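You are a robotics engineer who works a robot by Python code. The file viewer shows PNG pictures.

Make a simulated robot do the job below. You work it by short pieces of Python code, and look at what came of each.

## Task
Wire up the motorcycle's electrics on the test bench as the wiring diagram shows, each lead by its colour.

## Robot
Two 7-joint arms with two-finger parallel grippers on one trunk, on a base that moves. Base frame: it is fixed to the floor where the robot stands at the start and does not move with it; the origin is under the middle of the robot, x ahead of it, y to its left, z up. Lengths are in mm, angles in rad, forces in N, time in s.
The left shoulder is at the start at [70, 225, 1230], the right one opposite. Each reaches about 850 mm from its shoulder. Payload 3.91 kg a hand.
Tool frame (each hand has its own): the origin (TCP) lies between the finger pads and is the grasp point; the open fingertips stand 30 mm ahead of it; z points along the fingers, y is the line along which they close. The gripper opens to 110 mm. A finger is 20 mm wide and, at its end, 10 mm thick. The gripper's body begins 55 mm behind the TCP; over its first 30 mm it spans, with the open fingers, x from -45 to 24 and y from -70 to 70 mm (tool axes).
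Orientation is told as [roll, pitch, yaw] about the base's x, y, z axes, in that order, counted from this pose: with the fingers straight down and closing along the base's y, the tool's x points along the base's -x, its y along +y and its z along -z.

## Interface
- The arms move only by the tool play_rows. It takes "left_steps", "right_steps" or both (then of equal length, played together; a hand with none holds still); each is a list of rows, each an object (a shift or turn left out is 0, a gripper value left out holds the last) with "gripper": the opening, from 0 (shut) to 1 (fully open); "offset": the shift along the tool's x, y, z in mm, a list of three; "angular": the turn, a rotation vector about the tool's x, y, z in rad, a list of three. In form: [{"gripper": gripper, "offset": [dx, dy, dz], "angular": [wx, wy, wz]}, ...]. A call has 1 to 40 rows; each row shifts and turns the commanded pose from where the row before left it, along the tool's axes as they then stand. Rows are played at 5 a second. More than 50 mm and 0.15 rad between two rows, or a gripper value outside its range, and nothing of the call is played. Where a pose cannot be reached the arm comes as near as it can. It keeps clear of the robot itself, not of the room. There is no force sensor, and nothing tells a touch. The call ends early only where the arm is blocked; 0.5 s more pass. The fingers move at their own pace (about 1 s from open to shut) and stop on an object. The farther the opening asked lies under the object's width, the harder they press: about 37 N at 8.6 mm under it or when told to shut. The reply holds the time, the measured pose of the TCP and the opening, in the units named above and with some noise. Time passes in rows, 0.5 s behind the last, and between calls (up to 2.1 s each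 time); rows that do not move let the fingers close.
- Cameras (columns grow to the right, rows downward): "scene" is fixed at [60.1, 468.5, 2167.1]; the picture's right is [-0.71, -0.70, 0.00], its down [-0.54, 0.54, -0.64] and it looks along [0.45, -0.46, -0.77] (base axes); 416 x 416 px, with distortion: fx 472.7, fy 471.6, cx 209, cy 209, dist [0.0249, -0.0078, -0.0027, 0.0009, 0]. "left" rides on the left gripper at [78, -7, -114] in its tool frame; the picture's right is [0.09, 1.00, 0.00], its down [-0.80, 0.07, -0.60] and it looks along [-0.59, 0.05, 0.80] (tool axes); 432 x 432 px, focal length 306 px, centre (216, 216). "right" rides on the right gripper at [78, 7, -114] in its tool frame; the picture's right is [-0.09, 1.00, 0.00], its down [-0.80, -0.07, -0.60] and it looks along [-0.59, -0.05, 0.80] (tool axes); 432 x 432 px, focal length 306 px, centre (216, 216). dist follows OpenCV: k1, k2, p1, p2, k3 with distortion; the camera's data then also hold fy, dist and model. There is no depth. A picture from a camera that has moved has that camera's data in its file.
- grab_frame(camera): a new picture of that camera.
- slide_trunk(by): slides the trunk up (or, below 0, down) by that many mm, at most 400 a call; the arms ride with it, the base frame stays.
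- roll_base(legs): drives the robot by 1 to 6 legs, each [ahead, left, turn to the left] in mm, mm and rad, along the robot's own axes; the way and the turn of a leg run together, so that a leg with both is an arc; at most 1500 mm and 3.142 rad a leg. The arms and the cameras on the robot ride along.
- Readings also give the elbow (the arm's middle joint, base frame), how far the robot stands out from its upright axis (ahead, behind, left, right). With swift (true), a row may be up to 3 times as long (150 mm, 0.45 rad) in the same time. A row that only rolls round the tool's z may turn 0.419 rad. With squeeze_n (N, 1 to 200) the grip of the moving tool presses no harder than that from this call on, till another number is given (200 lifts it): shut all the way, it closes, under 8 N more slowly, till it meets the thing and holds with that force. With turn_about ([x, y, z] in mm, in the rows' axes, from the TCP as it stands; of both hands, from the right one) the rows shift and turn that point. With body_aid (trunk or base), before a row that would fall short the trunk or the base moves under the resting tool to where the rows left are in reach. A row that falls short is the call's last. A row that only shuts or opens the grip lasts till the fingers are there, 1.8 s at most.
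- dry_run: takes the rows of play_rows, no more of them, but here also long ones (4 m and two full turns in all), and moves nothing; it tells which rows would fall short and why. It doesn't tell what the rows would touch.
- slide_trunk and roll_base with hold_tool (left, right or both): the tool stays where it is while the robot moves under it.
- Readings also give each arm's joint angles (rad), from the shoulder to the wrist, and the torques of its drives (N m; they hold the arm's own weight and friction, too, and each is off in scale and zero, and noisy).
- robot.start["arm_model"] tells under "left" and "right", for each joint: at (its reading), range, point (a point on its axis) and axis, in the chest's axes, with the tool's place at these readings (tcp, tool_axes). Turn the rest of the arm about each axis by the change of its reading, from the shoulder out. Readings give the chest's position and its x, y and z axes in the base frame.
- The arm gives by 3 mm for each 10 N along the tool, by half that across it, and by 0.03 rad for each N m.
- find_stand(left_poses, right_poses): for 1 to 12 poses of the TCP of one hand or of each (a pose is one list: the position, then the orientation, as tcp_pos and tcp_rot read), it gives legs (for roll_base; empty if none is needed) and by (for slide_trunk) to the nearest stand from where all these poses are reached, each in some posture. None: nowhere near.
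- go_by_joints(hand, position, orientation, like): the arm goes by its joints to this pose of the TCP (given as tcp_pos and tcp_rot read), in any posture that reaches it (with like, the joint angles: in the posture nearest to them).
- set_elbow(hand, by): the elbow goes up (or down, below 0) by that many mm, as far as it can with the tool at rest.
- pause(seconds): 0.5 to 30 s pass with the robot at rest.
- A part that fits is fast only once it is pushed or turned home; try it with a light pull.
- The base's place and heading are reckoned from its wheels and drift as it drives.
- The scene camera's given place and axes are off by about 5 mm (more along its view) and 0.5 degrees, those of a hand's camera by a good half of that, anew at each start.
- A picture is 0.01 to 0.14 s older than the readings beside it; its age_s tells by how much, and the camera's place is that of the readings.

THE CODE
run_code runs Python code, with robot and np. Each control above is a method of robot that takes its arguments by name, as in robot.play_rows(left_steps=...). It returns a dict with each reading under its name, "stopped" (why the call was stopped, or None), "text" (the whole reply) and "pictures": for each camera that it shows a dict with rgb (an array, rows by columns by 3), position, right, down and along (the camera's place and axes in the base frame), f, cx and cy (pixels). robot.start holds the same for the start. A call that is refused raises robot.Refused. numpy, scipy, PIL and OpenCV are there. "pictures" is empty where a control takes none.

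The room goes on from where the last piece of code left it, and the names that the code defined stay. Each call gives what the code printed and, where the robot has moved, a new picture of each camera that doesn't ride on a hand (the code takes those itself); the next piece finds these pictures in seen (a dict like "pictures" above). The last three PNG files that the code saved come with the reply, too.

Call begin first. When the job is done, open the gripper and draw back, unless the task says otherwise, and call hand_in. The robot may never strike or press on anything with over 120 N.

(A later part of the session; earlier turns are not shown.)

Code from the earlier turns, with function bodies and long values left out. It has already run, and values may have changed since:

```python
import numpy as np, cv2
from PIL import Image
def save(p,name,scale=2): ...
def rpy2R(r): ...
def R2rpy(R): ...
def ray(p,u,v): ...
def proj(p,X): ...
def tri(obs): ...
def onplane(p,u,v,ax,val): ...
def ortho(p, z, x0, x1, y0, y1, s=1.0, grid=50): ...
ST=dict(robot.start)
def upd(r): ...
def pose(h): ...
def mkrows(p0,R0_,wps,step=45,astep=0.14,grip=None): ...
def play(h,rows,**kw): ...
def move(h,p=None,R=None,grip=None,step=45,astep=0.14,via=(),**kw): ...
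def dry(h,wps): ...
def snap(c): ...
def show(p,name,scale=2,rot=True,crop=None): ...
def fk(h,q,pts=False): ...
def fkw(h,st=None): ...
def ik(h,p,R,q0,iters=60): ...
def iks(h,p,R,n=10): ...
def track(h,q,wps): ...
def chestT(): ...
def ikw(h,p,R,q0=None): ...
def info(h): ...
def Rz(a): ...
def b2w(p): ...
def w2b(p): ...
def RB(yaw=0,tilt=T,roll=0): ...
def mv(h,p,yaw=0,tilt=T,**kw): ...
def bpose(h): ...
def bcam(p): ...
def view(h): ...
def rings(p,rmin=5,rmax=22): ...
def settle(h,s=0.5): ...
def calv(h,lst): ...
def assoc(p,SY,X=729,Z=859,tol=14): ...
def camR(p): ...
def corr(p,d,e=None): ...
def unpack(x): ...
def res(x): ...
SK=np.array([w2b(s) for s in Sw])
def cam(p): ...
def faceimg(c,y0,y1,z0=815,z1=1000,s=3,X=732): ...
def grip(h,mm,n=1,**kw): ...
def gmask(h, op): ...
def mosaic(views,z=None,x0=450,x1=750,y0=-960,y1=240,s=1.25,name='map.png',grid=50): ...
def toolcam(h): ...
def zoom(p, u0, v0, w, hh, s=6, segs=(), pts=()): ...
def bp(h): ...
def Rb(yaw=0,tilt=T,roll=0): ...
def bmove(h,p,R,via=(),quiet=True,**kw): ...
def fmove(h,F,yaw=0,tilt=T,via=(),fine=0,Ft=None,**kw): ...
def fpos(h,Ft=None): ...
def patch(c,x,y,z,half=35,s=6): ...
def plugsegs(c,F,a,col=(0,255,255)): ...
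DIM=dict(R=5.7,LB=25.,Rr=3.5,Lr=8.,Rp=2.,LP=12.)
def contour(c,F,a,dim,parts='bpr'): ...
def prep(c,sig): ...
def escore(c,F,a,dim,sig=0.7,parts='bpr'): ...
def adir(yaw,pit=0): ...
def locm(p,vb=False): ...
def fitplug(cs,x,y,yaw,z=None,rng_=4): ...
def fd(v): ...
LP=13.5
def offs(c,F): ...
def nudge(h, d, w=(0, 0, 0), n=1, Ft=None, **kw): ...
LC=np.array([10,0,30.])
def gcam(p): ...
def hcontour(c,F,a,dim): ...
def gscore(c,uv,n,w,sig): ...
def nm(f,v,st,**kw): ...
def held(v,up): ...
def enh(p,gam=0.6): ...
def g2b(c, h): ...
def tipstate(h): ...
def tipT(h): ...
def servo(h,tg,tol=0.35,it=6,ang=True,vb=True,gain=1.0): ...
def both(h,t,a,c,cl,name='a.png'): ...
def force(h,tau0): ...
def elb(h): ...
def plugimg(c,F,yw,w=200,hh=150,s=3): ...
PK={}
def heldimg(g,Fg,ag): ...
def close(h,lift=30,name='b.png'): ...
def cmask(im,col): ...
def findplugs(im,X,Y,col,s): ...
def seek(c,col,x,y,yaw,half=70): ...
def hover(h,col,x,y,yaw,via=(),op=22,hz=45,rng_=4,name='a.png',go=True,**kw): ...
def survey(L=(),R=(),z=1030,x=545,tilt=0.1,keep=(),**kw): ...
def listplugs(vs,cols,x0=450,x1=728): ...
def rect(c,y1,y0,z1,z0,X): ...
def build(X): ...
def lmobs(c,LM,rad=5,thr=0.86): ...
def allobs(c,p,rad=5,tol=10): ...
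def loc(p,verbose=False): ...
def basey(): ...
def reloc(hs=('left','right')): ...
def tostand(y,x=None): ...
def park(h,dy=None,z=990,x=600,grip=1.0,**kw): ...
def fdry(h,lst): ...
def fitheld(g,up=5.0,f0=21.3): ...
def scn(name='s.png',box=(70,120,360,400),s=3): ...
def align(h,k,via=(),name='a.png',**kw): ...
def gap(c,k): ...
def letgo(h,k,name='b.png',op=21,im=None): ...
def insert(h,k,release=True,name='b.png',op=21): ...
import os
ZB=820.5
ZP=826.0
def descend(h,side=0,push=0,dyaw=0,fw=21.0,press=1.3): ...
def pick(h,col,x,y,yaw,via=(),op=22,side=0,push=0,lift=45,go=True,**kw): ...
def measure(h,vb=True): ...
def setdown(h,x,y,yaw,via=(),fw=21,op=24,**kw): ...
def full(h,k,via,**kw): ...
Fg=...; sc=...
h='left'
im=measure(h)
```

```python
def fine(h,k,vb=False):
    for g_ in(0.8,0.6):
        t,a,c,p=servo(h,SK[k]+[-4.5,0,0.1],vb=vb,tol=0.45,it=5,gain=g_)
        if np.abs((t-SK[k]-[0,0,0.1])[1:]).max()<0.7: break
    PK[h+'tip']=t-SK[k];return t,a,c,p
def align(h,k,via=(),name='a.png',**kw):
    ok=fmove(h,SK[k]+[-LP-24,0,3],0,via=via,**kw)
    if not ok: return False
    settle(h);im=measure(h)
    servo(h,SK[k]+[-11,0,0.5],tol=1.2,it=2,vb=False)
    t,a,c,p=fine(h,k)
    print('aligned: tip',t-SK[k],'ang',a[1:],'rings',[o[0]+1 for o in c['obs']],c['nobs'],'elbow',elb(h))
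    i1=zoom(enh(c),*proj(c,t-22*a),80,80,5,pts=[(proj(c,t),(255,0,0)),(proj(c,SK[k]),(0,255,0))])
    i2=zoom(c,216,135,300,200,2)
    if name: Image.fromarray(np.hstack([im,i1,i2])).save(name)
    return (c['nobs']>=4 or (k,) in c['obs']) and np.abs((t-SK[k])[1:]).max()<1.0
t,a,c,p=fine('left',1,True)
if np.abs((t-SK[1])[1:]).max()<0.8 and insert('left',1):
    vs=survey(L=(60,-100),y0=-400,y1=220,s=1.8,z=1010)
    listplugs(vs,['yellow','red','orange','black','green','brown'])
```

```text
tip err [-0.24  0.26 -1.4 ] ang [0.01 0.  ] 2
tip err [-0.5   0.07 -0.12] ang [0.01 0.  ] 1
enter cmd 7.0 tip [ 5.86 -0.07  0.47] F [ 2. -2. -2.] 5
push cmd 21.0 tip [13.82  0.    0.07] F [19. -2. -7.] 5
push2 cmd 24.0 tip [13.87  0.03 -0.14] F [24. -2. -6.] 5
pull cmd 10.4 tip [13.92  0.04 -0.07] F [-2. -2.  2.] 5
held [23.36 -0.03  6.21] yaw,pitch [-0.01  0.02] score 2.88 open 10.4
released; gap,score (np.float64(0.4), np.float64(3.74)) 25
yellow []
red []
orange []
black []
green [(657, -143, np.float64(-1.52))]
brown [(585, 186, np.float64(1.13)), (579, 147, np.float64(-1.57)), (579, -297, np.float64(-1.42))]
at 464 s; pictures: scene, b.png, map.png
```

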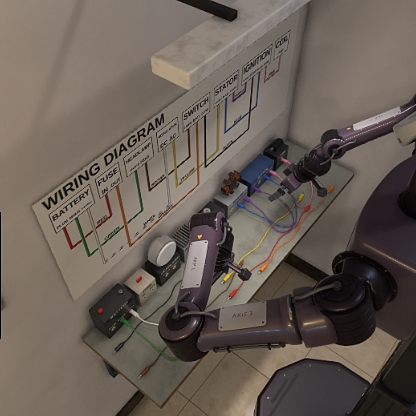

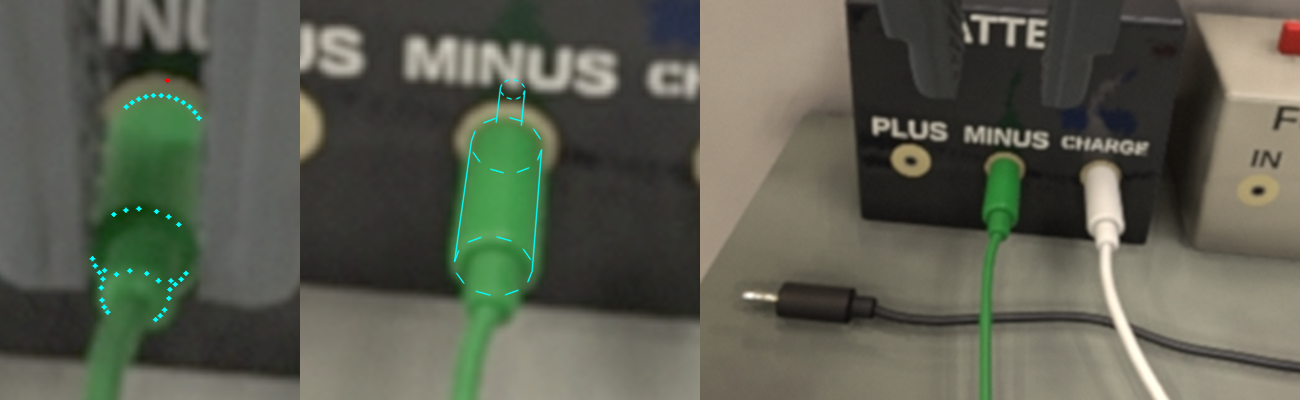

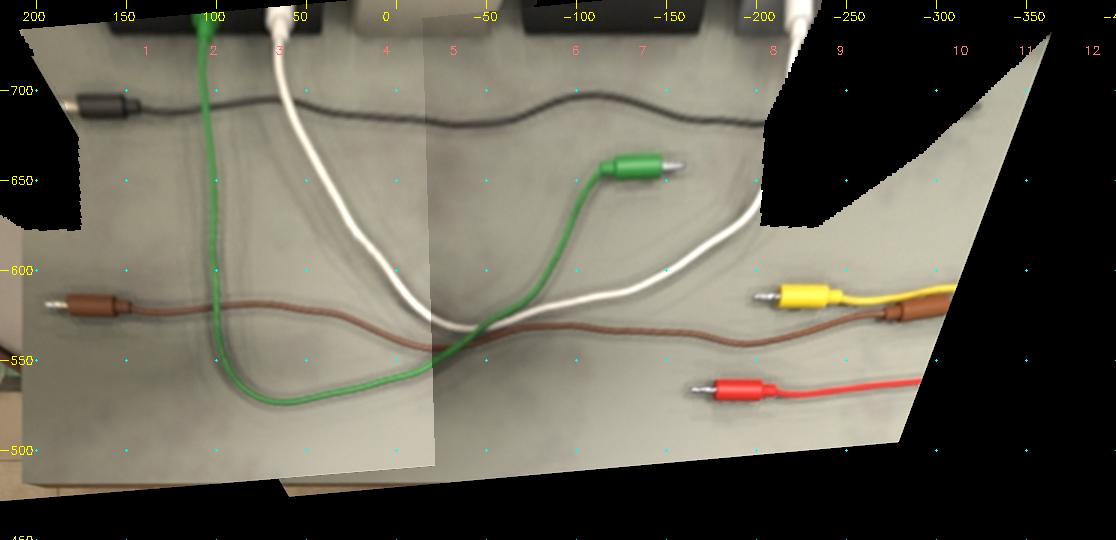

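```python
def pick(h,col,x,y,yaw,via=(),op=22,side=0,push=0,dyaw=0,lift=45,go=True,**kw):
    if not hover(h,col,x,y,yaw,via=via,op=op,name='c.png',go=go,**kw): return False
    Fg,sc=descend(h,side=side,push=push,dyaw=dyaw,fw=20.5)
    if sc<2 or abs(Fg[0]-20.5)>2.5: Image.fromarray(PK[h+'img']).save('b.png');return False
    close(h,lift=lift)
    a=cv2.resize(np.array(Image.open('c.png')),(518,400),interpolation=cv2.INTER_AREA)
    Image.fromarray(np.hstack([a,np.array(Image.open('b.png'))])).save('b.png');os.remove('c.png')
    return 9.5<ST[h+'_opening']<11.5
h='left'
if pick(h,'green',652,-148,-1.42,via=[([610,-130,930],-0.8)],side=-2,dyaw=0.12):
    print(full(h,5,[([665,-120,880],-0.6)],step=25))
```

```text
hover: plug [ 656.53 -146.34  826.  ] -1.527 score 4.09 rings 2 elbow [ 417.15  134.6  1284.7 ] q [1.145, 0.546, -1.799, 1.152, -0.665, 0.234, 0.754]
down: in grip [23.9  2.3  6. ] -0.094 3.87 corner z -0.4 2
down: in grip [21.31  1.61  6.  ] -0.103 3.89 corner z 0.1 2
opening 10.6
held [23.28 -0.28  5.99] yaw,pitch [-0.    0.01] score 3.86 open 10.6
held [24.22 -0.05  6.18] yaw,pitch [-0.    0.02] score 3.71 open 10.6
aligned: tip [-4.83  0.16  0.05] ang [-0.    0.01] rings [7, 6, 5, 4] 7 elbow [ 380.12  127.03 1222.3 ]
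enter cmd 7.0 tip [4.25 0.36 0.3 ] F [ 7. -2. -4.] 6
push cmd 21.0 tip [13.41  0.18  0.26] F [16. -3. -5.] 7
push2 cmd 24.0 tip [13.87 -0.08 -0.1 ] F [20. -3. -2.] 8
pull cmd 10.4 tip [13.83 -0.06  0.07] F [-2. -3. -1.] 6
held [23.75 -0.03  6.19] yaw,pitch [-0.    0.02] score 3.21 open 10.6
released; gap,score (np.float64(1.0), np.float64(3.84)) 37
True
at 486 s; pictures: scene, b.png, d.png
```

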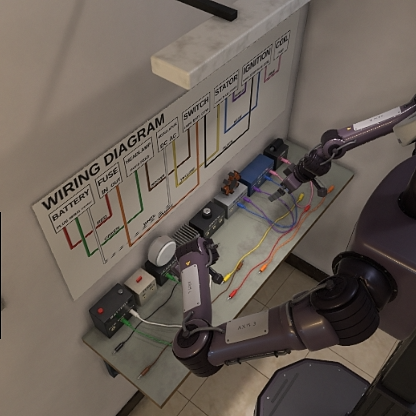

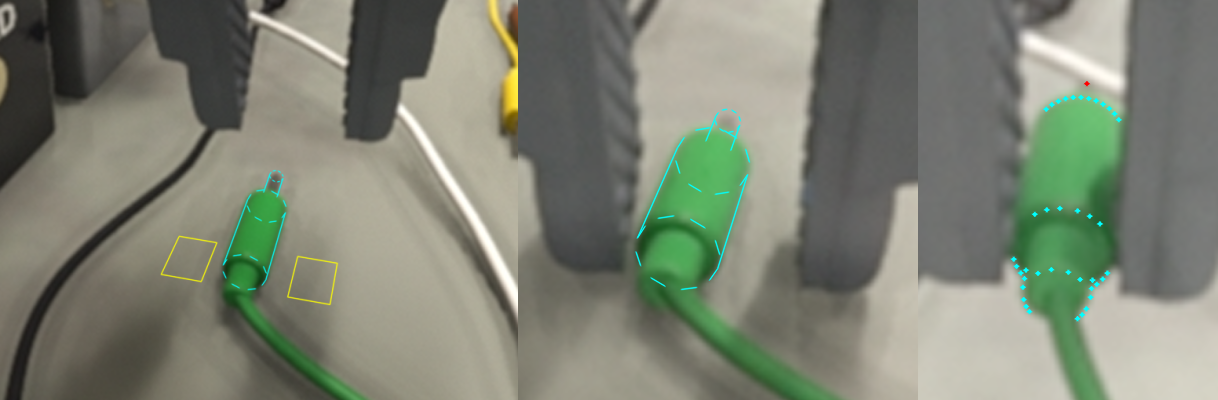

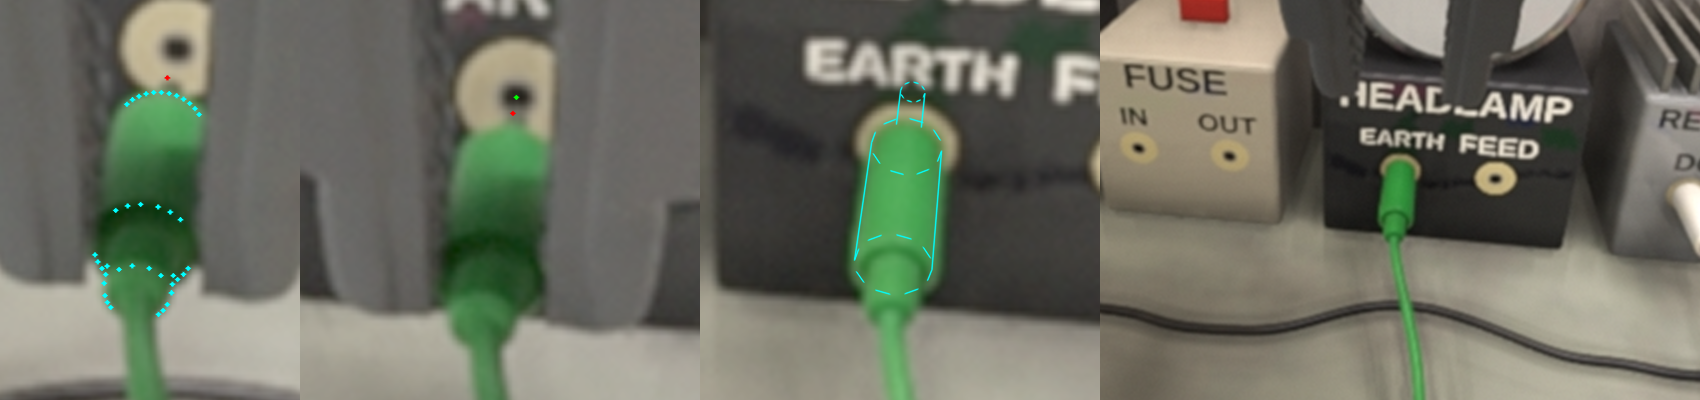

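```python
park('left',dy=330)
h='right'
fmove(h,[680,-294,900],0,via=[([630,-450,950],0)],grip=0.0,Ft=LC);settle(h)
p=view(h);c=locm(p,True);F,yw,sc=fitplug([c],691,-309,-1.57,z=ZP);print(F,yw,sc,ST[h+'_opening'])
fmove(h,np.array([F[0]+16,F[1]+17,ZB+22])-offs(c,F),0,Ft=LC);p=view(h);c=locm(p,True);M,o=g2b(c,h);print(o)
Image.fromarray(zoom(c,216,140,260,200,3,plugsegs(c,F,adir(yw)))).save('a.png')
```

```text
loc [9, 10, 11, 12] 29 [-0.75  0.47 -0.02  0.97 -0.49 -0.8 ] 0.17
[ 689.83 -310.14  826.  ] -1.5730785994979442 3.3109892886260077 0.0
loc [9, 11, 12] 8 [-0.42  0.87  0.05  1.59 -0.07  0.76] 0.28
[ 705.84 -294.19  841.78]
at 492 s; pictures: scene, a.png
```

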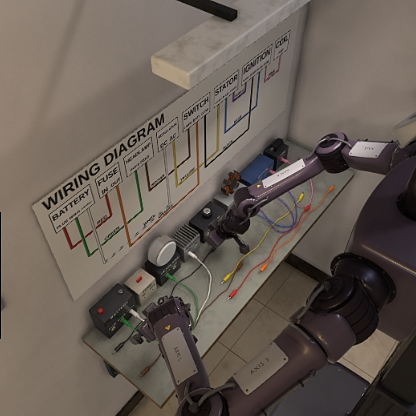

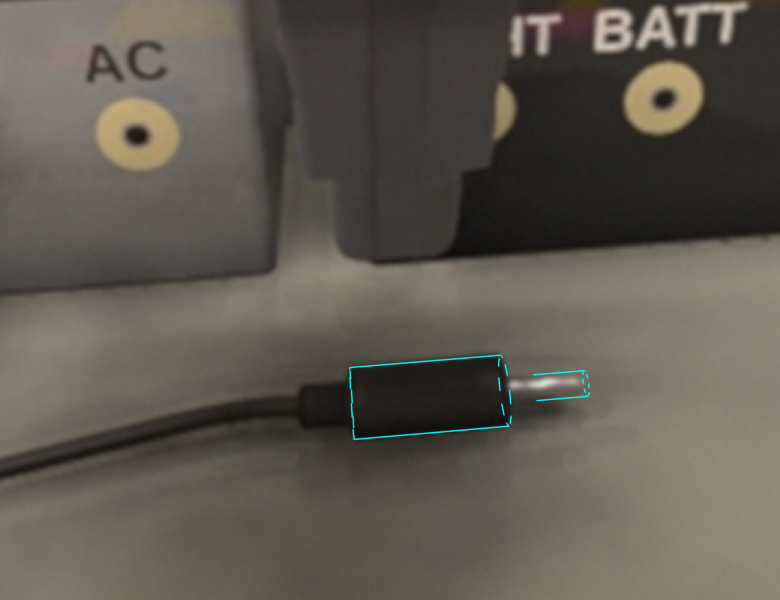

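```python
h='right'
nudge(h,[0,0,-19.3],n=3);nudge(h,[-60,0,0],n=8);nudge(h,[12,0,0],n=2);nudge(h,[0,0,55],n=3);nudge(h,[-25,0,10],n=2)
p=view(h);c=locm(p);F,yw,sc=max([fitplug([c],x,-309,yy,z=ZP,rng_=6) for x in(632,644) for yy in(-1.9,-1.5,-1.1)],key=lambda r:r[2]);print(F,yw,sc)
Image.fromarray(zoom(c,216,120,260,200,3,plugsegs(c,F,adir(yw)))).save('a.png')
```

```text
[ 631.1  -300.04  826.  ] -2.074952940184839 3.3512603962786125
at 498 s; pictures: scene, a.png
```

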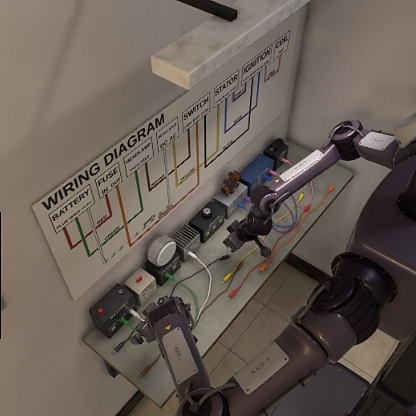

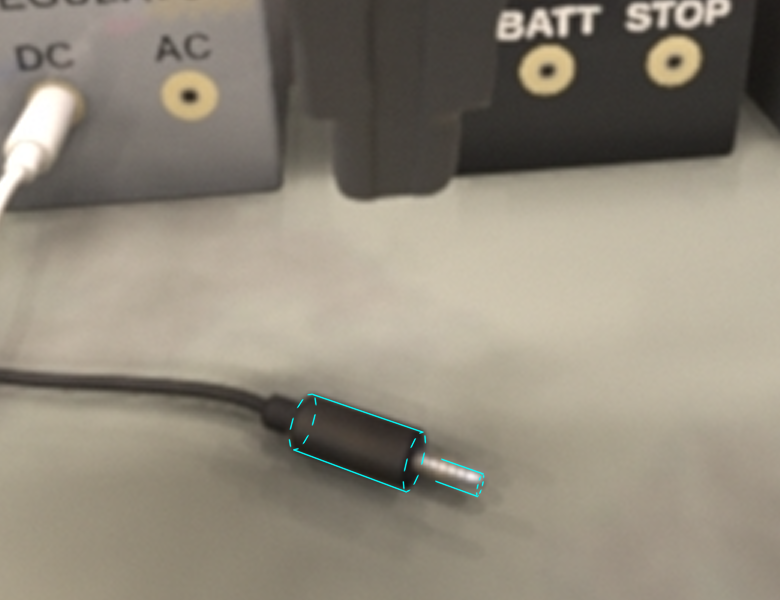

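```python
h='right'
fmove(h,np.array([670,-268,ZB+22])-offs(c,F),0,Ft=LC);p=view(h);c=locm(p);M,o=g2b(c,h);print(o)
nudge(h,[0,0,822.3-o[2]],n=3);nudge(h,[-40,0,0],n=6);nudge(h,[12,0,0],n=2);nudge(h,[0,0,55],n=3);nudge(h,[-15,-15,10],n=2)
p=view(h);c=locm(p);F,yw,sc=max([fitplug([c],x,-303,yy,z=ZP,rng_=6) for x in(620,632) for yy in(-1.9,-1.5,-1.1)],key=lambda r:r[2]);print(F,yw,sc)
Image.fromarray(zoom(c,216,120,260,200,3,plugsegs(c,F,adir(yw)))).save('a.png')
```

```text
[ 665.84 -267.24  840.65]
[ 614.84 -305.3   826.  ] -1.7909128870857383 3.1315415654644183
at 504 s; pictures: scene, a.png
```

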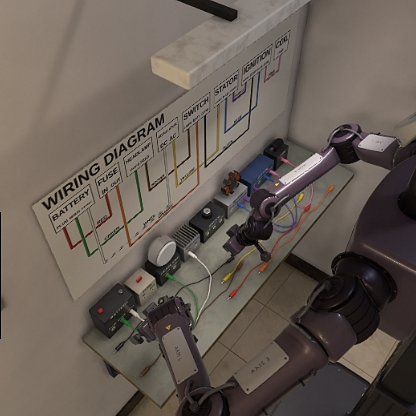

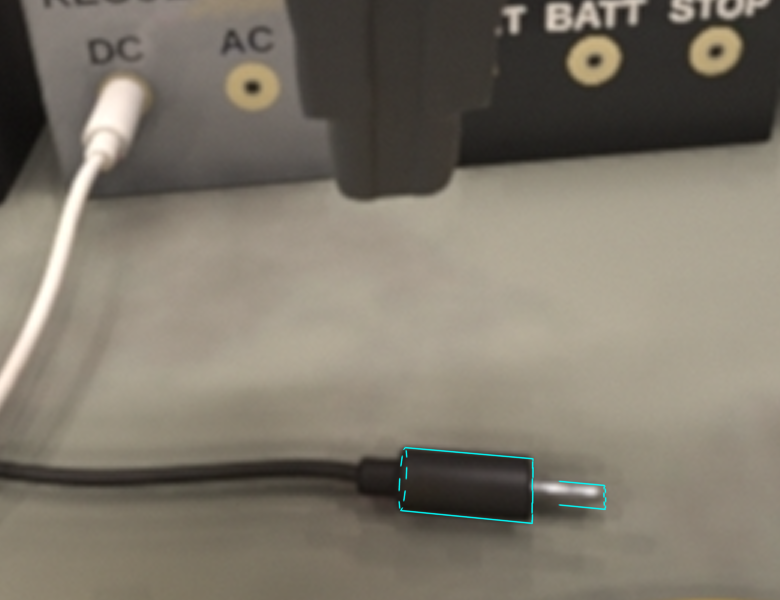

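```python
h='right'
t=fdry(h,[([615,-330,920],-0.8),([615,-305,871],-1.66),([615,-305,826],-1.66)]);print(t)
if 'every row' in t and pick(h,None,615,-305,-1.68,via=[([615,-330,920],-0.8)],side=2,dyaw=0.12,lift=25):
    print(fmove(h,[640,-735,895],-1.5,via=[([640,-420,870],-1.57),([640,-480,895],-1.57)],step=22))
    scn('a.png',(120,150,340,330),4)
```

```text
every row is in reach
hover: plug [ 615.98 -306.    826.  ] -1.775 score 3.68 rings 2 elbow [ 361.53 -404.24 1167.5 ] q [0.609, -0.126, -0.745, 0.801, -0.363, -1.723, 2.704]
down: in grip [19.63 -3.37  6.  ] -0.111 3.57 corner z -1.6 0
opening 10.1
held [21.6  -0.07  6.75] yaw,pitch [-0.01  0.06] score 3.7 open 10.5
True
at 518 s; pictures: scene, b.png, a.png
```

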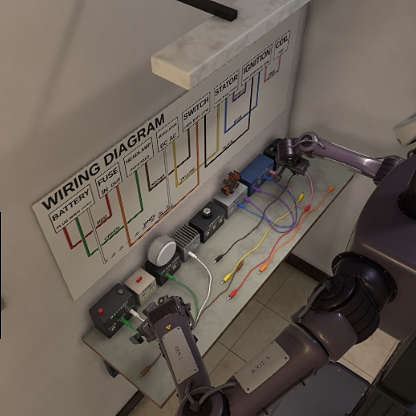

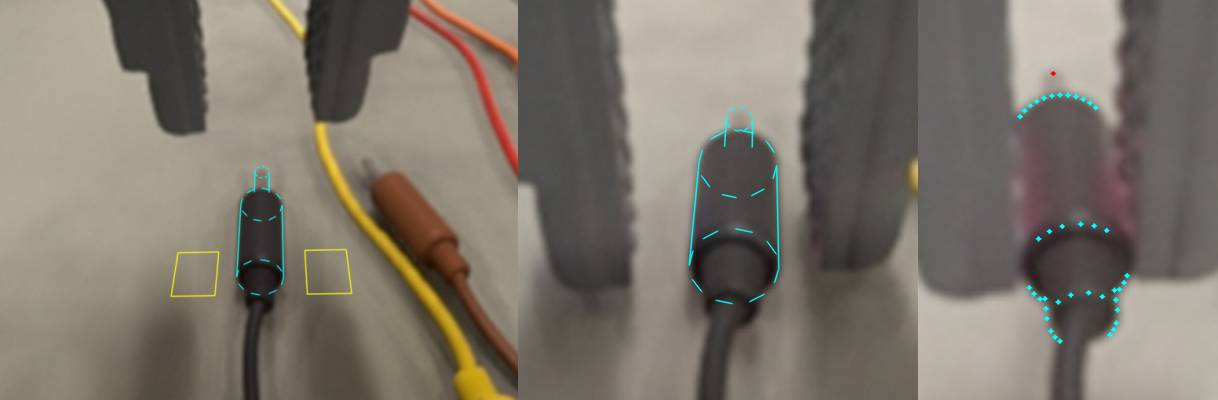

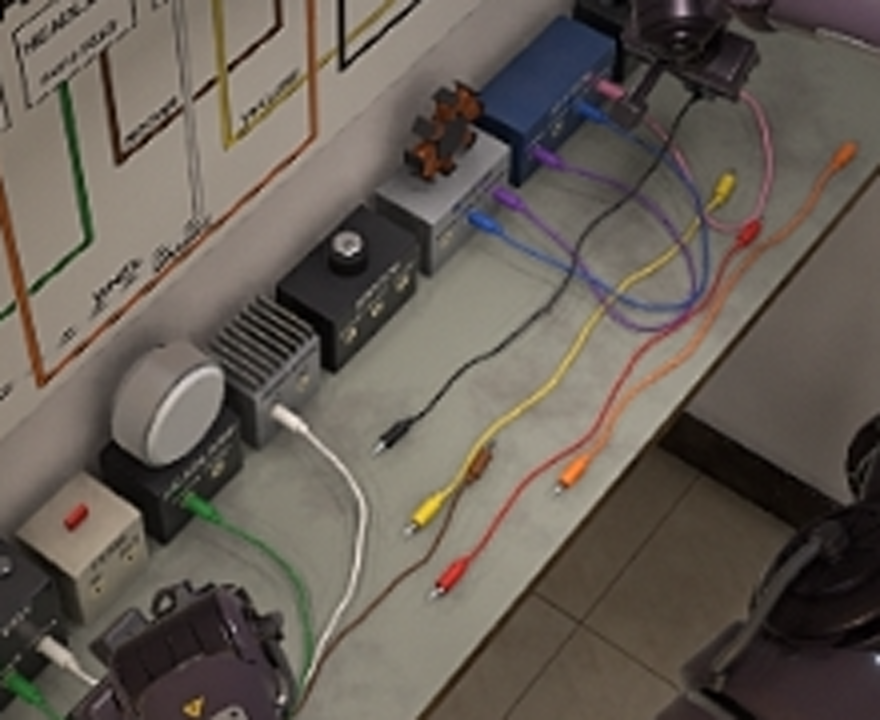

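```python
if full('right',16,[([640,-690,920],-0.6),([685,-627,900],0)],step=25):
    vs=survey(R=(-560,-330),y0=-850,y1=-100,s=1.6,z=1020)
    listplugs(vs,['yellow','red','orange','black','brown'])
```

```text
held [21.88 -0.38  6.4 ] yaw,pitch [-0.02  0.04] score 2.94 open 10.5
aligned: tip [-4.81  0.11  0.4 ] ang [-0.  0.] rings [] 3 elbow [ 279.14 -664.51 1203.5 ]
align failed
at 525 s; pictures: scene, a.png
```

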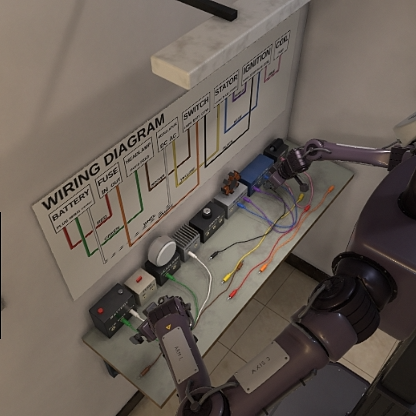

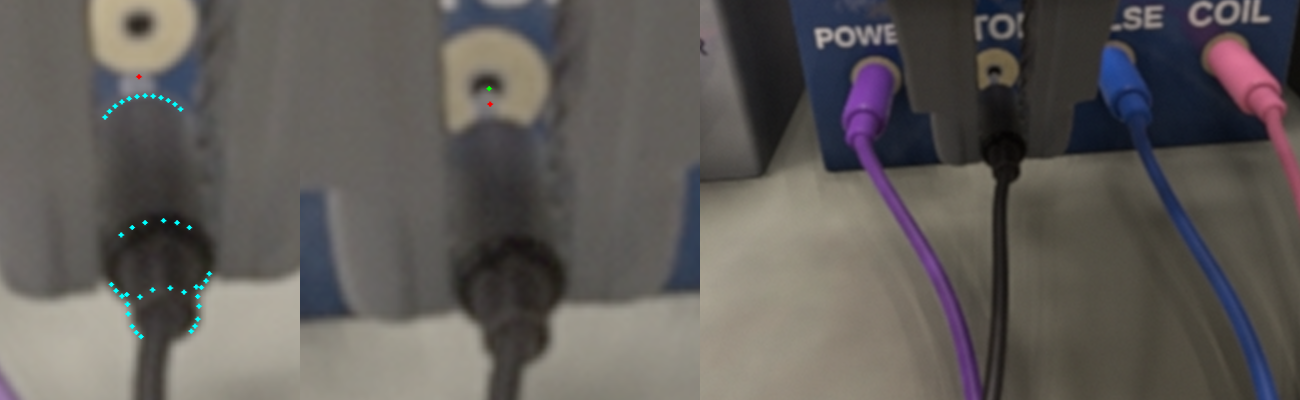

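```python
if insert('right',16):
    vs=survey(R=(-560,-330),y0=-850,y1=-100,s=1.6,z=1020)
    listplugs(vs,['yellow','red','orange','black','brown'])
```

```text
enter cmd 7.0 tip [ 4.96 -0.28 -1.1 ] F [ 2. -1.  1.] 2
push cmd 21.0 tip [14.06 -0.59 -1.01] F [11. -2.  2.] 5
push2 cmd 24.0 tip [14.26 -0.57 -1.11] F [20. -2. -2.] 4
pull cmd 10.8 tip [14.44 -0.63 -0.84] F [-6. -0.  4.] 5
held [22.02 -0.06  6.46] yaw,pitch [-0.    0.04] score 2.31 open 10.5
released; gap,score (np.float64(0.4), np.float64(2.65)) 31
yellow [(585, -216, np.float64(1.55)), (582, -693, np.float64(-1.33))]
red [(534, -179, np.float64(1.55)), (533, -660, np.float64(-1.53))]
orange [(513, -322, np.float64(1.57))]
black []
brown []
at 537 s; pictures: scene, b.png, map.png
```

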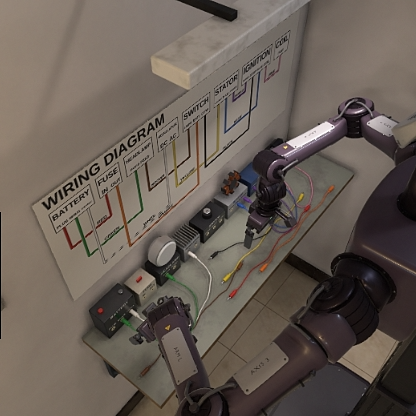

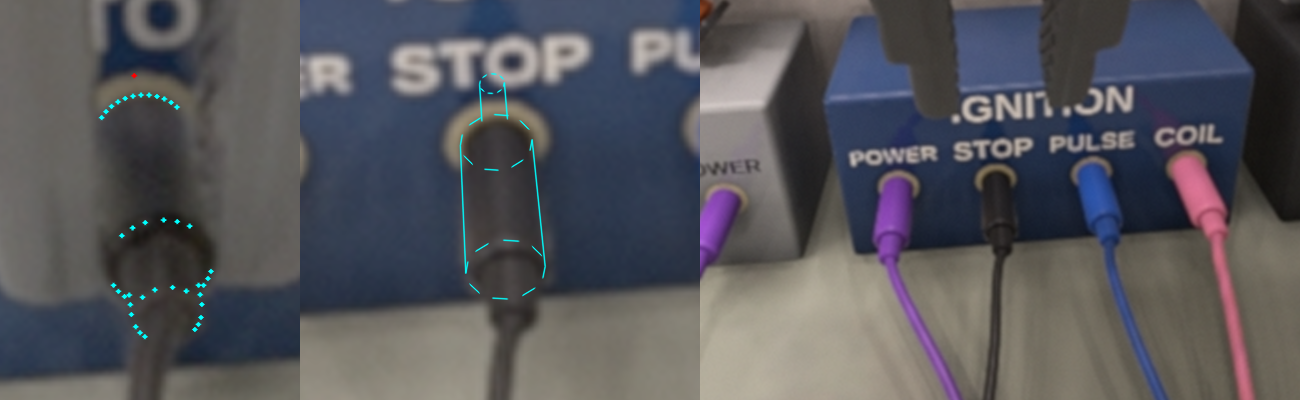

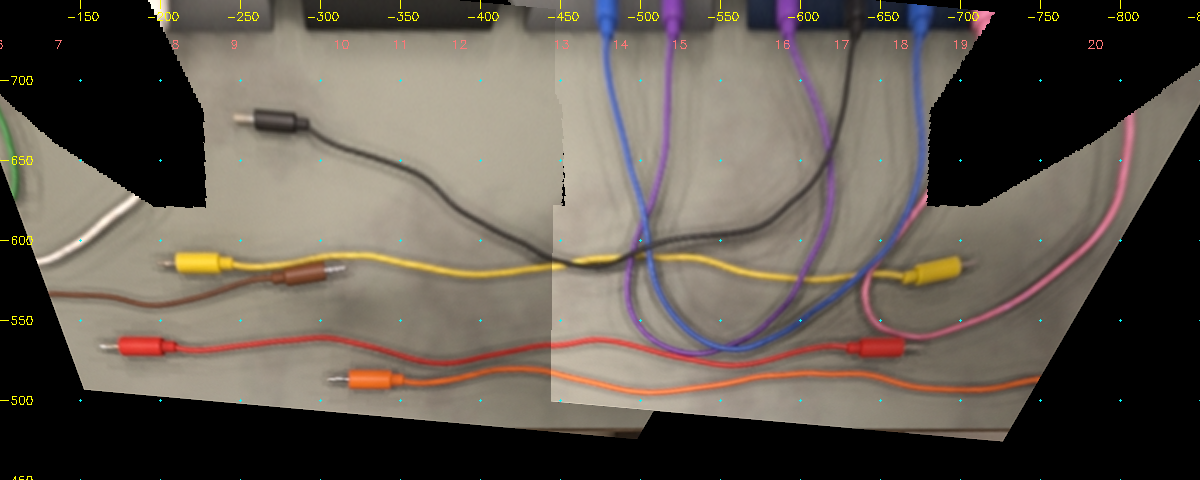

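```python
def sweep(h,x0,y,dx,look=(-15,10,10)):
    fmove(h,[x0,y,ZB+24],0,via=[([x0-25,y,900],0)],grip=0.0,Ft=LC);settle(h);p=view(h);c=locm(p);M,o=g2b(c,h);print(o,c['nobs'],ST[h+'_opening'])
    nudge(h,[x0-o[0],y-o[1],0]);nudge(h,[0,0,822.0-o[2]],n=3);nudge(h,[dx,0,0],n=7);nudge(h,[12,0,0],n=2);nudge(h,[0,0,55],n=3);nudge(h,look,n=2)
    return locm(view(h))
h='right'
c=sweep(h,692,-294,-52,look=(-20,-15,10))
F,yw,sc=max([fitplug([c],x,y,yy,z=ZP,rng_=6) for x in(640,652,664) for y in(-258,-270) for yy in(0.9,1.4)],key=lambda r:r[2]);print(F,yw,sc)
Image.fromarray(zoom(c,216,120,260,200,3,plugsegs(c,F,adir(yw)))).save('a.png')
```

```text
[ 691.76 -295.13  845.45] 7 0.1
[ 644.78 -256.79  826.  ] 1.2691528871063782 3.3534558859512207
at 547 s; pictures: scene, a.png
```

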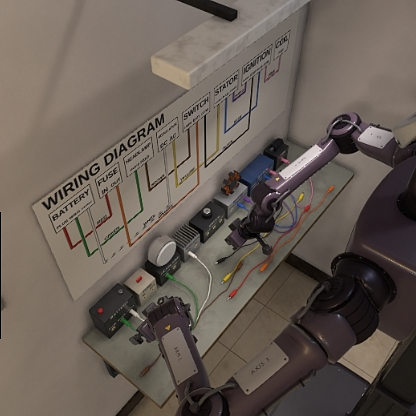

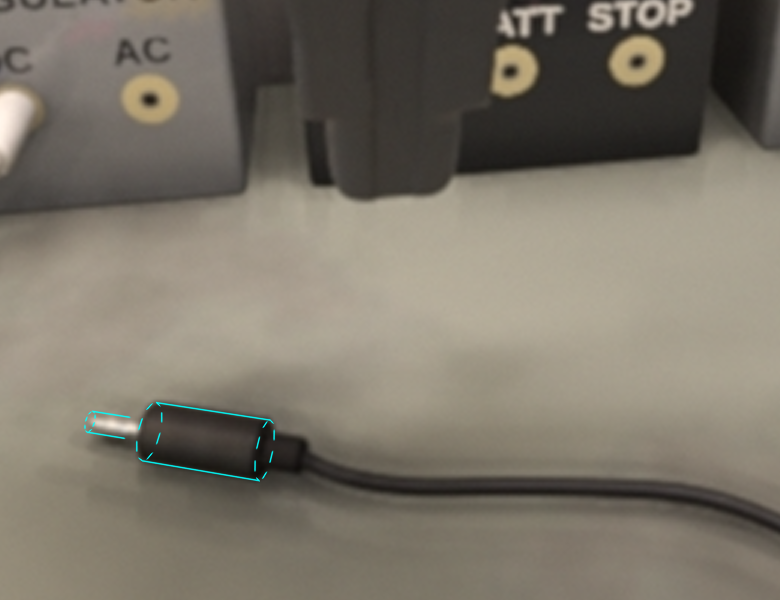

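```python
h='right'
if pick(h,None,645,-257,1.27,via=[([620,-280,920],0.6)]):
    print(full(h,11,[([670,-320,900],0.6),([688,-386,890],0)],step=25))
```

```text
hover: plug [ 644.99 -257.24  826.  ] 1.266 score 3.06 rings 2 elbow [ 451.78 -567.16 1322.5 ] q [1.326, 0.447, -2.169, 1.321, -0.344, 0.108, 1.25]
down: in grip [20.98  2.01  6.  ] -0.001 3.23 corner z -0.8 0
opening 10.3
held [21.11 -0.22  6.2 ] yaw,pitch [-0.02  0.02] score 3.8 open 10.3
held [21.6  -0.75  6.18] yaw,pitch [-0.03  0.02] score 2.82 open 10.3
aligned: tip [-4.67 -0.13  0.04] ang [-0.01  0.  ] rings [10, 11, 12, 13] 8 elbow [ 422.74 -591.99 1284.3 ]
enter cmd 7.0 tip [ 4.51 -0.99 -0.24] F [ 3.  3. -0.] 8
push cmd 21.0 tip [14.49 -0.93 -0.37] F [12.  3. -3.] 15
push2 cmd 24.0 tip [14.47 -0.92 -0.44] F [16.  3. -1.] 15
pull cmd 11.0 tip [14.51 -0.92 -0.26] F [-8.  2.  5.] 14
held [23.8  -0.14  7.72] yaw,pitch [-0.    0.11] score 2.27 open 10.3
released; gap,score (np.float64(0.0), np.float64(2.18)) 42
True
at 568 s; pictures: scene, b.png, d.png
```

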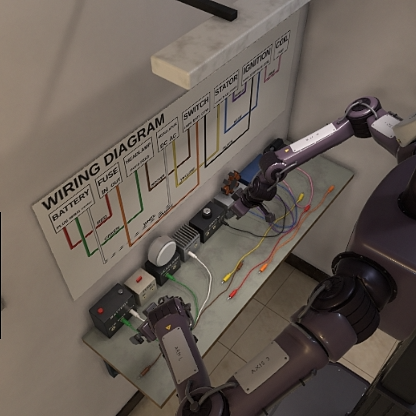

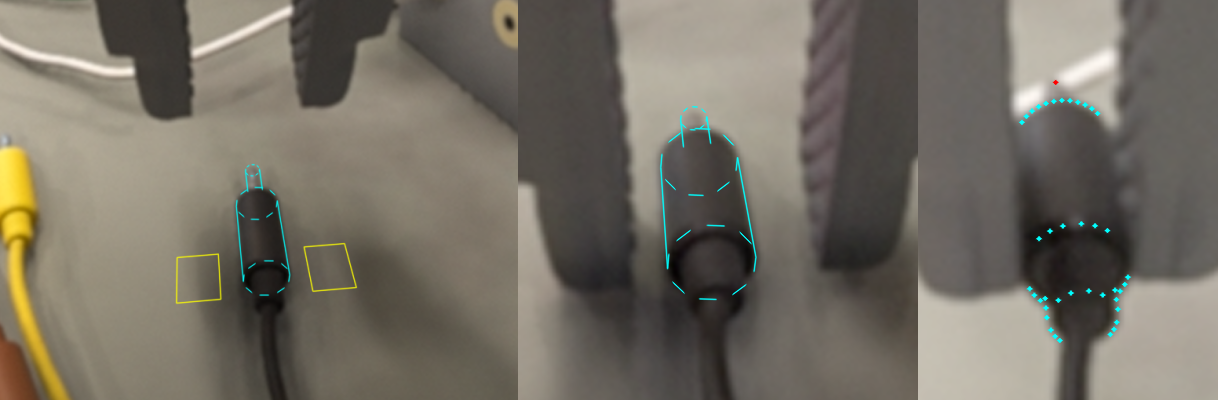

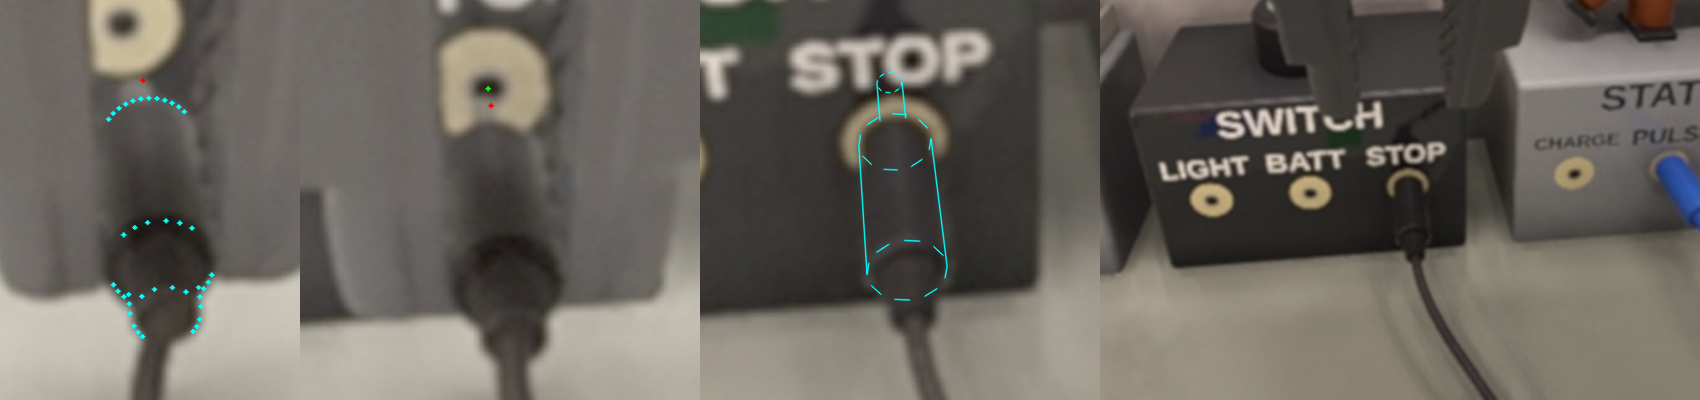

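```python
def fitheld(g,up=5.8,f0=21):
    def f(v,sig):
        F,a=held(v,up);return -gscore(g,*hcontour(g,F,a,DIM),sig)+0.5*v[1]**2+1.5*v[3]**2+0.06*(v[2]-0.5)**2+0.005*(v[0]-f0)**2
    cand=sorted([(f([x,0,pt,0],1.2),x,pt) for x in np.arange(f0-6,f0+6.1,1) for pt in np.arange(-2,3.1,1)])[:4]
    s=min([nm(lambda v:f(v,0.7),nm(lambda v:f(v,1.2),[x,0,pt,0],0.5).x,0.3) for _,x,pt in cand],key=lambda s:s.fun)
    F,a=held(s.x,up);return F,a,-s.fun
park('right',dy=-330,z=980);park('left');print(elb('right'),elb('left'))
tostand(-330,110);settle('left');reloc()
h='left'
t=fdry(h,[([550,-160,920],0.8),([534,-179,871],1.55),([534,-179,826],1.55),([535,160,880],1.5),([732,138,856],0)]);print(t)
if 'every row' in t: print(pick(h,'red',534,-179,1.55,via=[([550,-160,920],0.8)],side=2,lift=40))
```

```text
[ 287.94 -737.67 1366.  ] [ 297.57  244.76 1292.1 ]
base [ 108.5  -330.28    0.  ] [519.0, 265.0, 547.0, 580.0]
reloc [39, 28] [ 1.05 -1.47] -1.6 base at [ 107.48 -328.51    0.  ]
reloc [39, 28] [-0.01  0.03] -0.1 base at [ 107.49 -328.54    0.  ]
every row is in reach
hover: plug [ 533.18 -175.67  826.  ] 1.566 score 4.61 rings 1 elbow [ 267.72  -64.89 1118.9 ] q [0.278, 0.157, -0.721, 1.379, -0.538, -1.822, 2.712]
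down: in grip [18.66 -2.92  6.  ] -0.004 4.46 corner z 0.1 0
down: in grip [22.25 -2.78  6.  ] -0.004 4.49 corner z -0.0 0
down: in grip [20.99 -3.15  6.  ] -0.016 4.37 corner z 0.3 0
opening 10.0
held [21.6  -0.01  6.09] yaw,pitch [-0.    0.02] score 4.47 open 10.0
True
at 585 s; pictures: scene, b.png
```

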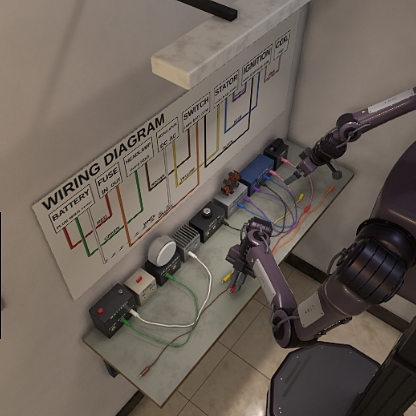

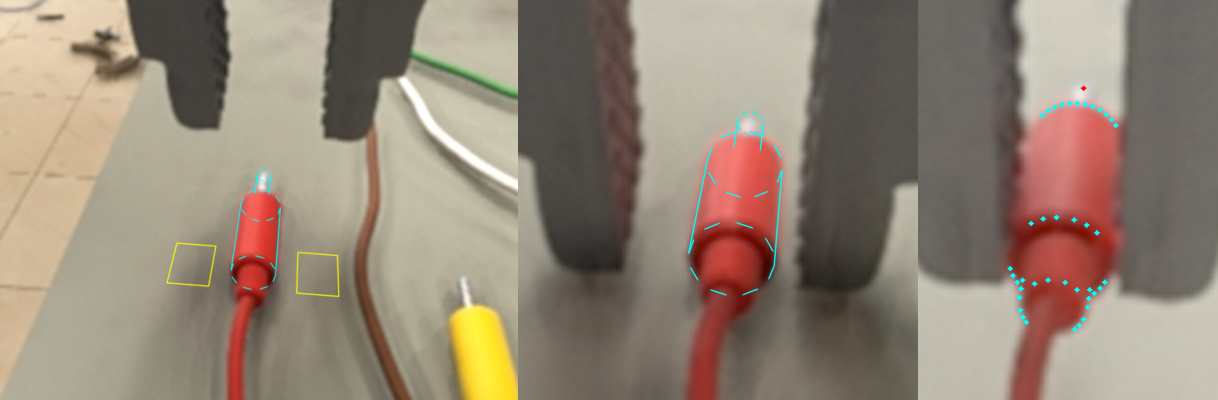

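```python
upd(robot.set_elbow(hand='right',by=-230));print(elb('right'),ST['stands out'])
if full('left',0,[([533,-80,870],1.57),([533,200,885],1.5),([600,190,910],0.6),([680,140,900],0)],step=22):
    vs=survey(L=(60,-190),y0=-500,y1=220,s=1.8,z=1010,x=530)
    listplugs(vs,['yellow','red','orange','brown'])
```

```text
[ 170.09 -706.87 1148.7 ] [508.0, 265.0, 337.0, 451.0]
held [22.28 -0.01  6.45] yaw,pitch [0.   0.04] score 4.18 open 10.0
aligned: tip [-4.62  0.05 -0.27] ang [-0.  0.] rings [1] 5 elbow [ 283.95   97.41 1209.  ]
enter cmd 7.0 tip [ 6.94 -0.02  0.49] F [ 2. -1. -2.] 4
push cmd 21.0 tip [13.07  0.15  0.61] F [16. -1. -5.] 4
push2 cmd 24.0 tip [12.42  0.41  0.37] F [25.  1. -7.] 4
pull cmd 8.9 tip [13.03  0.22  0.21] F [-5. -2.  1.] 4
held [21.62  0.03  6.92] yaw,pitch [-0.    0.07] score 3.59 open 10.0
released; gap,score (np.float64(0.6), np.float64(4.43)) 18
yellow []
red [(530, -247, np.float64(-1.61))]
orange []
brown [(580, 178, np.float64(1.51)), (580, -300, np.float64(-1.4))]
at 611 s; pictures: scene, d.png, map.png
```

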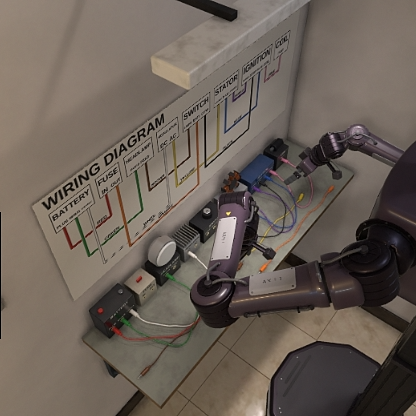

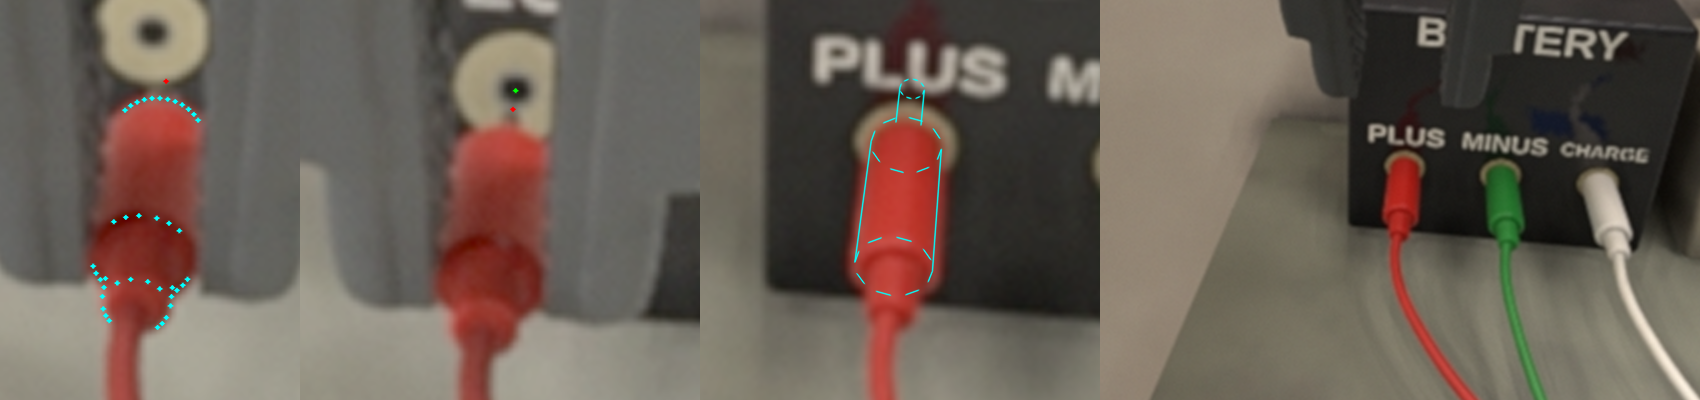

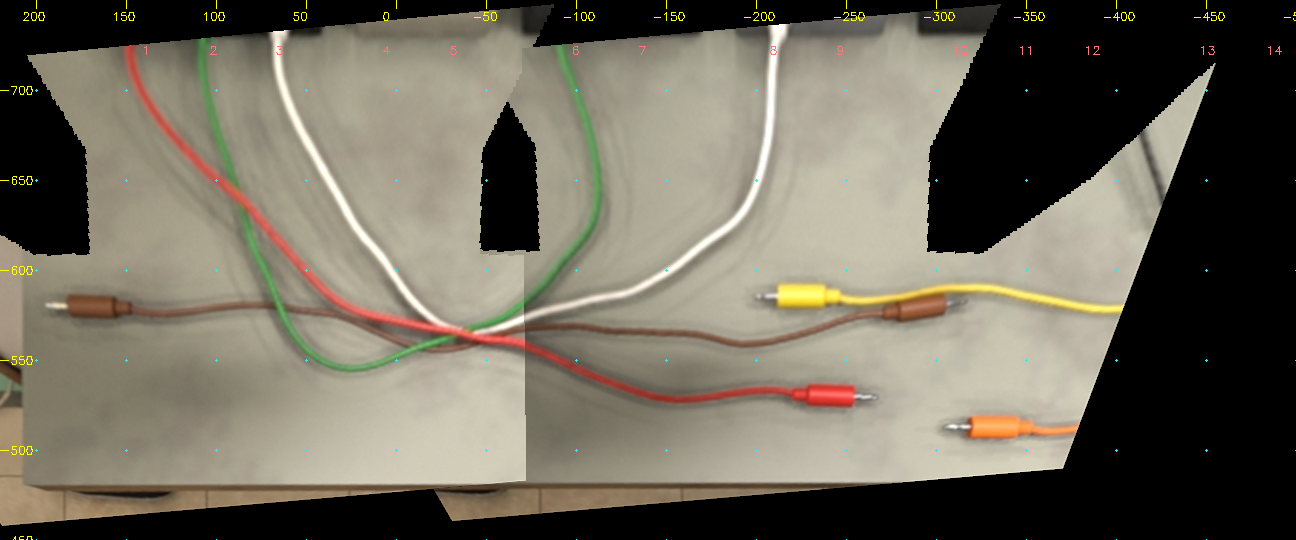

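```python
h='left'
if pick(h,'red',530,-253,-1.61,via=[([545,-230,920],-0.8)]):
    print(full(h,3,[([600,-190,920],-0.9),([670,-60,940],-0.3),([688,4,915],0)],step=25))
```

```text
hover: plug [ 529.24 -250.9   826.  ] -1.608 score 5.31 rings 0 elbow [ 379.53   88.36 1291.5 ] q [1.114, 0.73, -1.866, 1.552, -0.616, 0.075, 0.674]
down: in grip [19.3  -1.11  6.  ] 0.003 4.98 corner z -0.7 0
opening 10.1
held [19.6  -0.09  5.81] yaw,pitch [0. 0.] score 4.8 open 10.1
held [19.41 -0.07  5.94] yaw,pitch [-0.    0.01] score 4.29 open 10.1
aligned: tip [-4.4  -0.2  -0.17] ang [-0. -0.] rings [5] 5 elbow [ 344.01  114.66 1283.1 ]
enter cmd 7.0 tip [5.99 0.34 0.16] F [ 3. -1. -1.] 5
push cmd 21.0 tip [13.1   0.25  0.03] F [15.  0. -2.] 10
push2 cmd 24.0 tip [13.11  0.2  -0.04] F [21. -1. -4.] 11
pull cmd 9.6 tip [13.11  0.15  0.09] F [-6. -2.  0.] 9
held [19.58 -0.06  6.4 ] yaw,pitch [-0.    0.04] score 3.94 open 10.1
released; gap,score (np.float64(0.6), np.float64(4.83)) 36
True
at 633 s; pictures: scene, b.png, d.png
```

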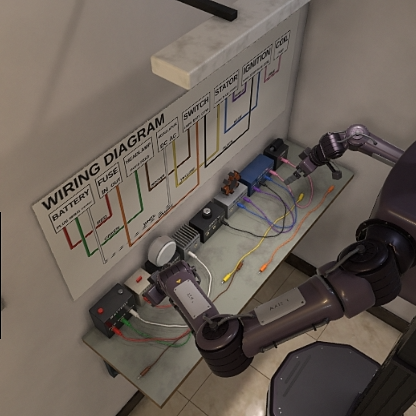

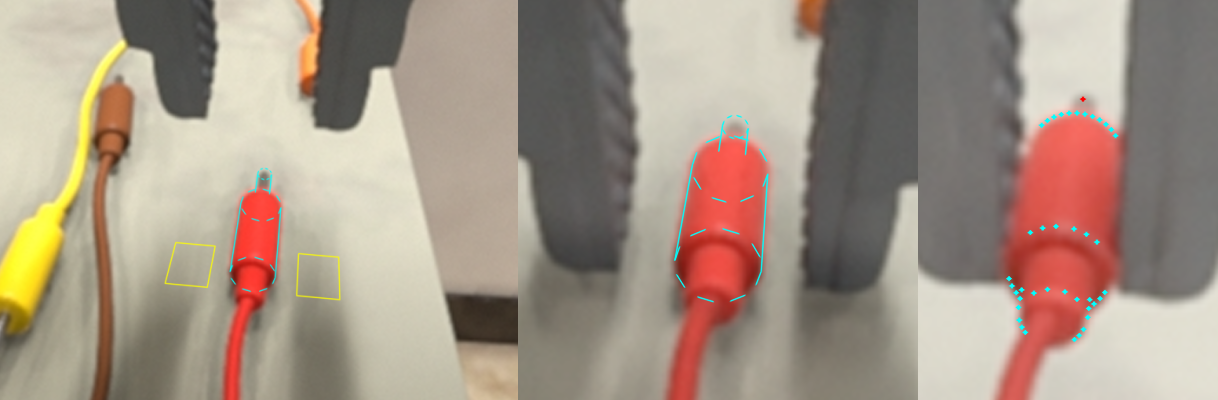

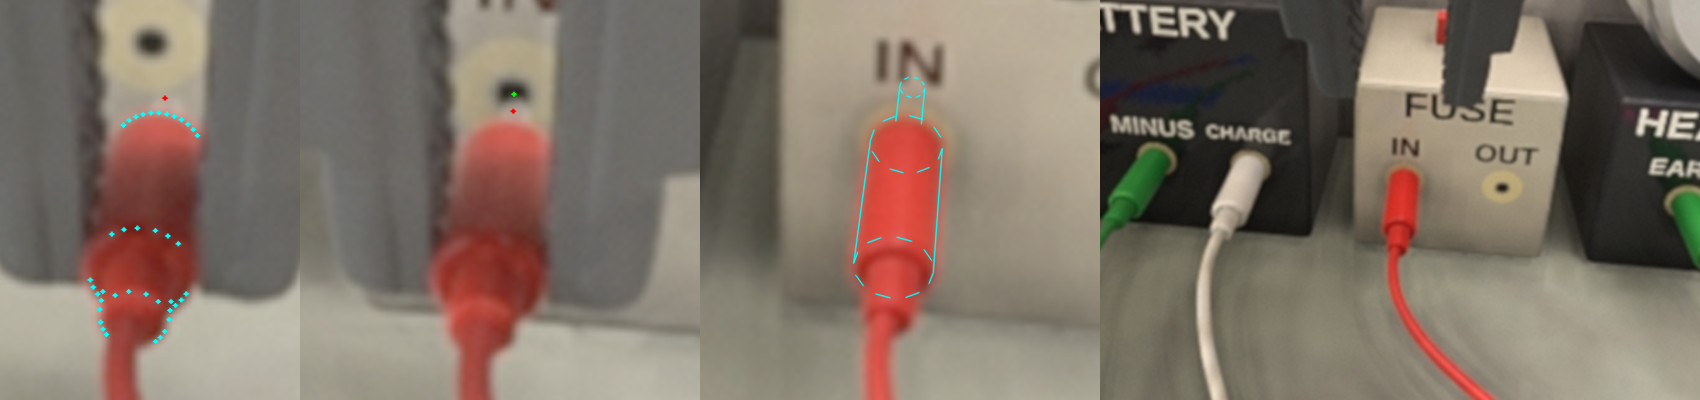

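```python
park('left',dy=300);tostand(-225,110);settle('left');reloc()
h='right'
t=fdry(h,[([590,-380,930],-0.7),([581,-305,871],-1.42),([565,-305,826],-1.42),([560,-600,890],-1.57),([732,-312,856],0)]);print(t)
if 'every row' in t: print(hover(h,'brown',581,-305,-1.42,via=[([590,-380,930],-0.7)],op=20))
```

```text
base [ 112.69 -225.52    0.  ] [521.0, 265.0, 566.0, 449.0]
reloc [30, 33] [-0.27  0.65] 0.3 base at [ 112.95 -226.27    0.  ]
reloc [29, 33] [-0.01 -0.05] 0.0 base at [ 112.96 -226.22    0.  ]
every row is in reach
hover: plug [ 579.99 -302.97  826.  ] -1.415 score 3.35 rings 1 elbow [ 329.53 -448.42 1137.  ] q [0.464, 0.059, -1.068, 1.175, 0.37, -1.77, 1.988]
True
at 641 s; pictures: scene, a.png
```

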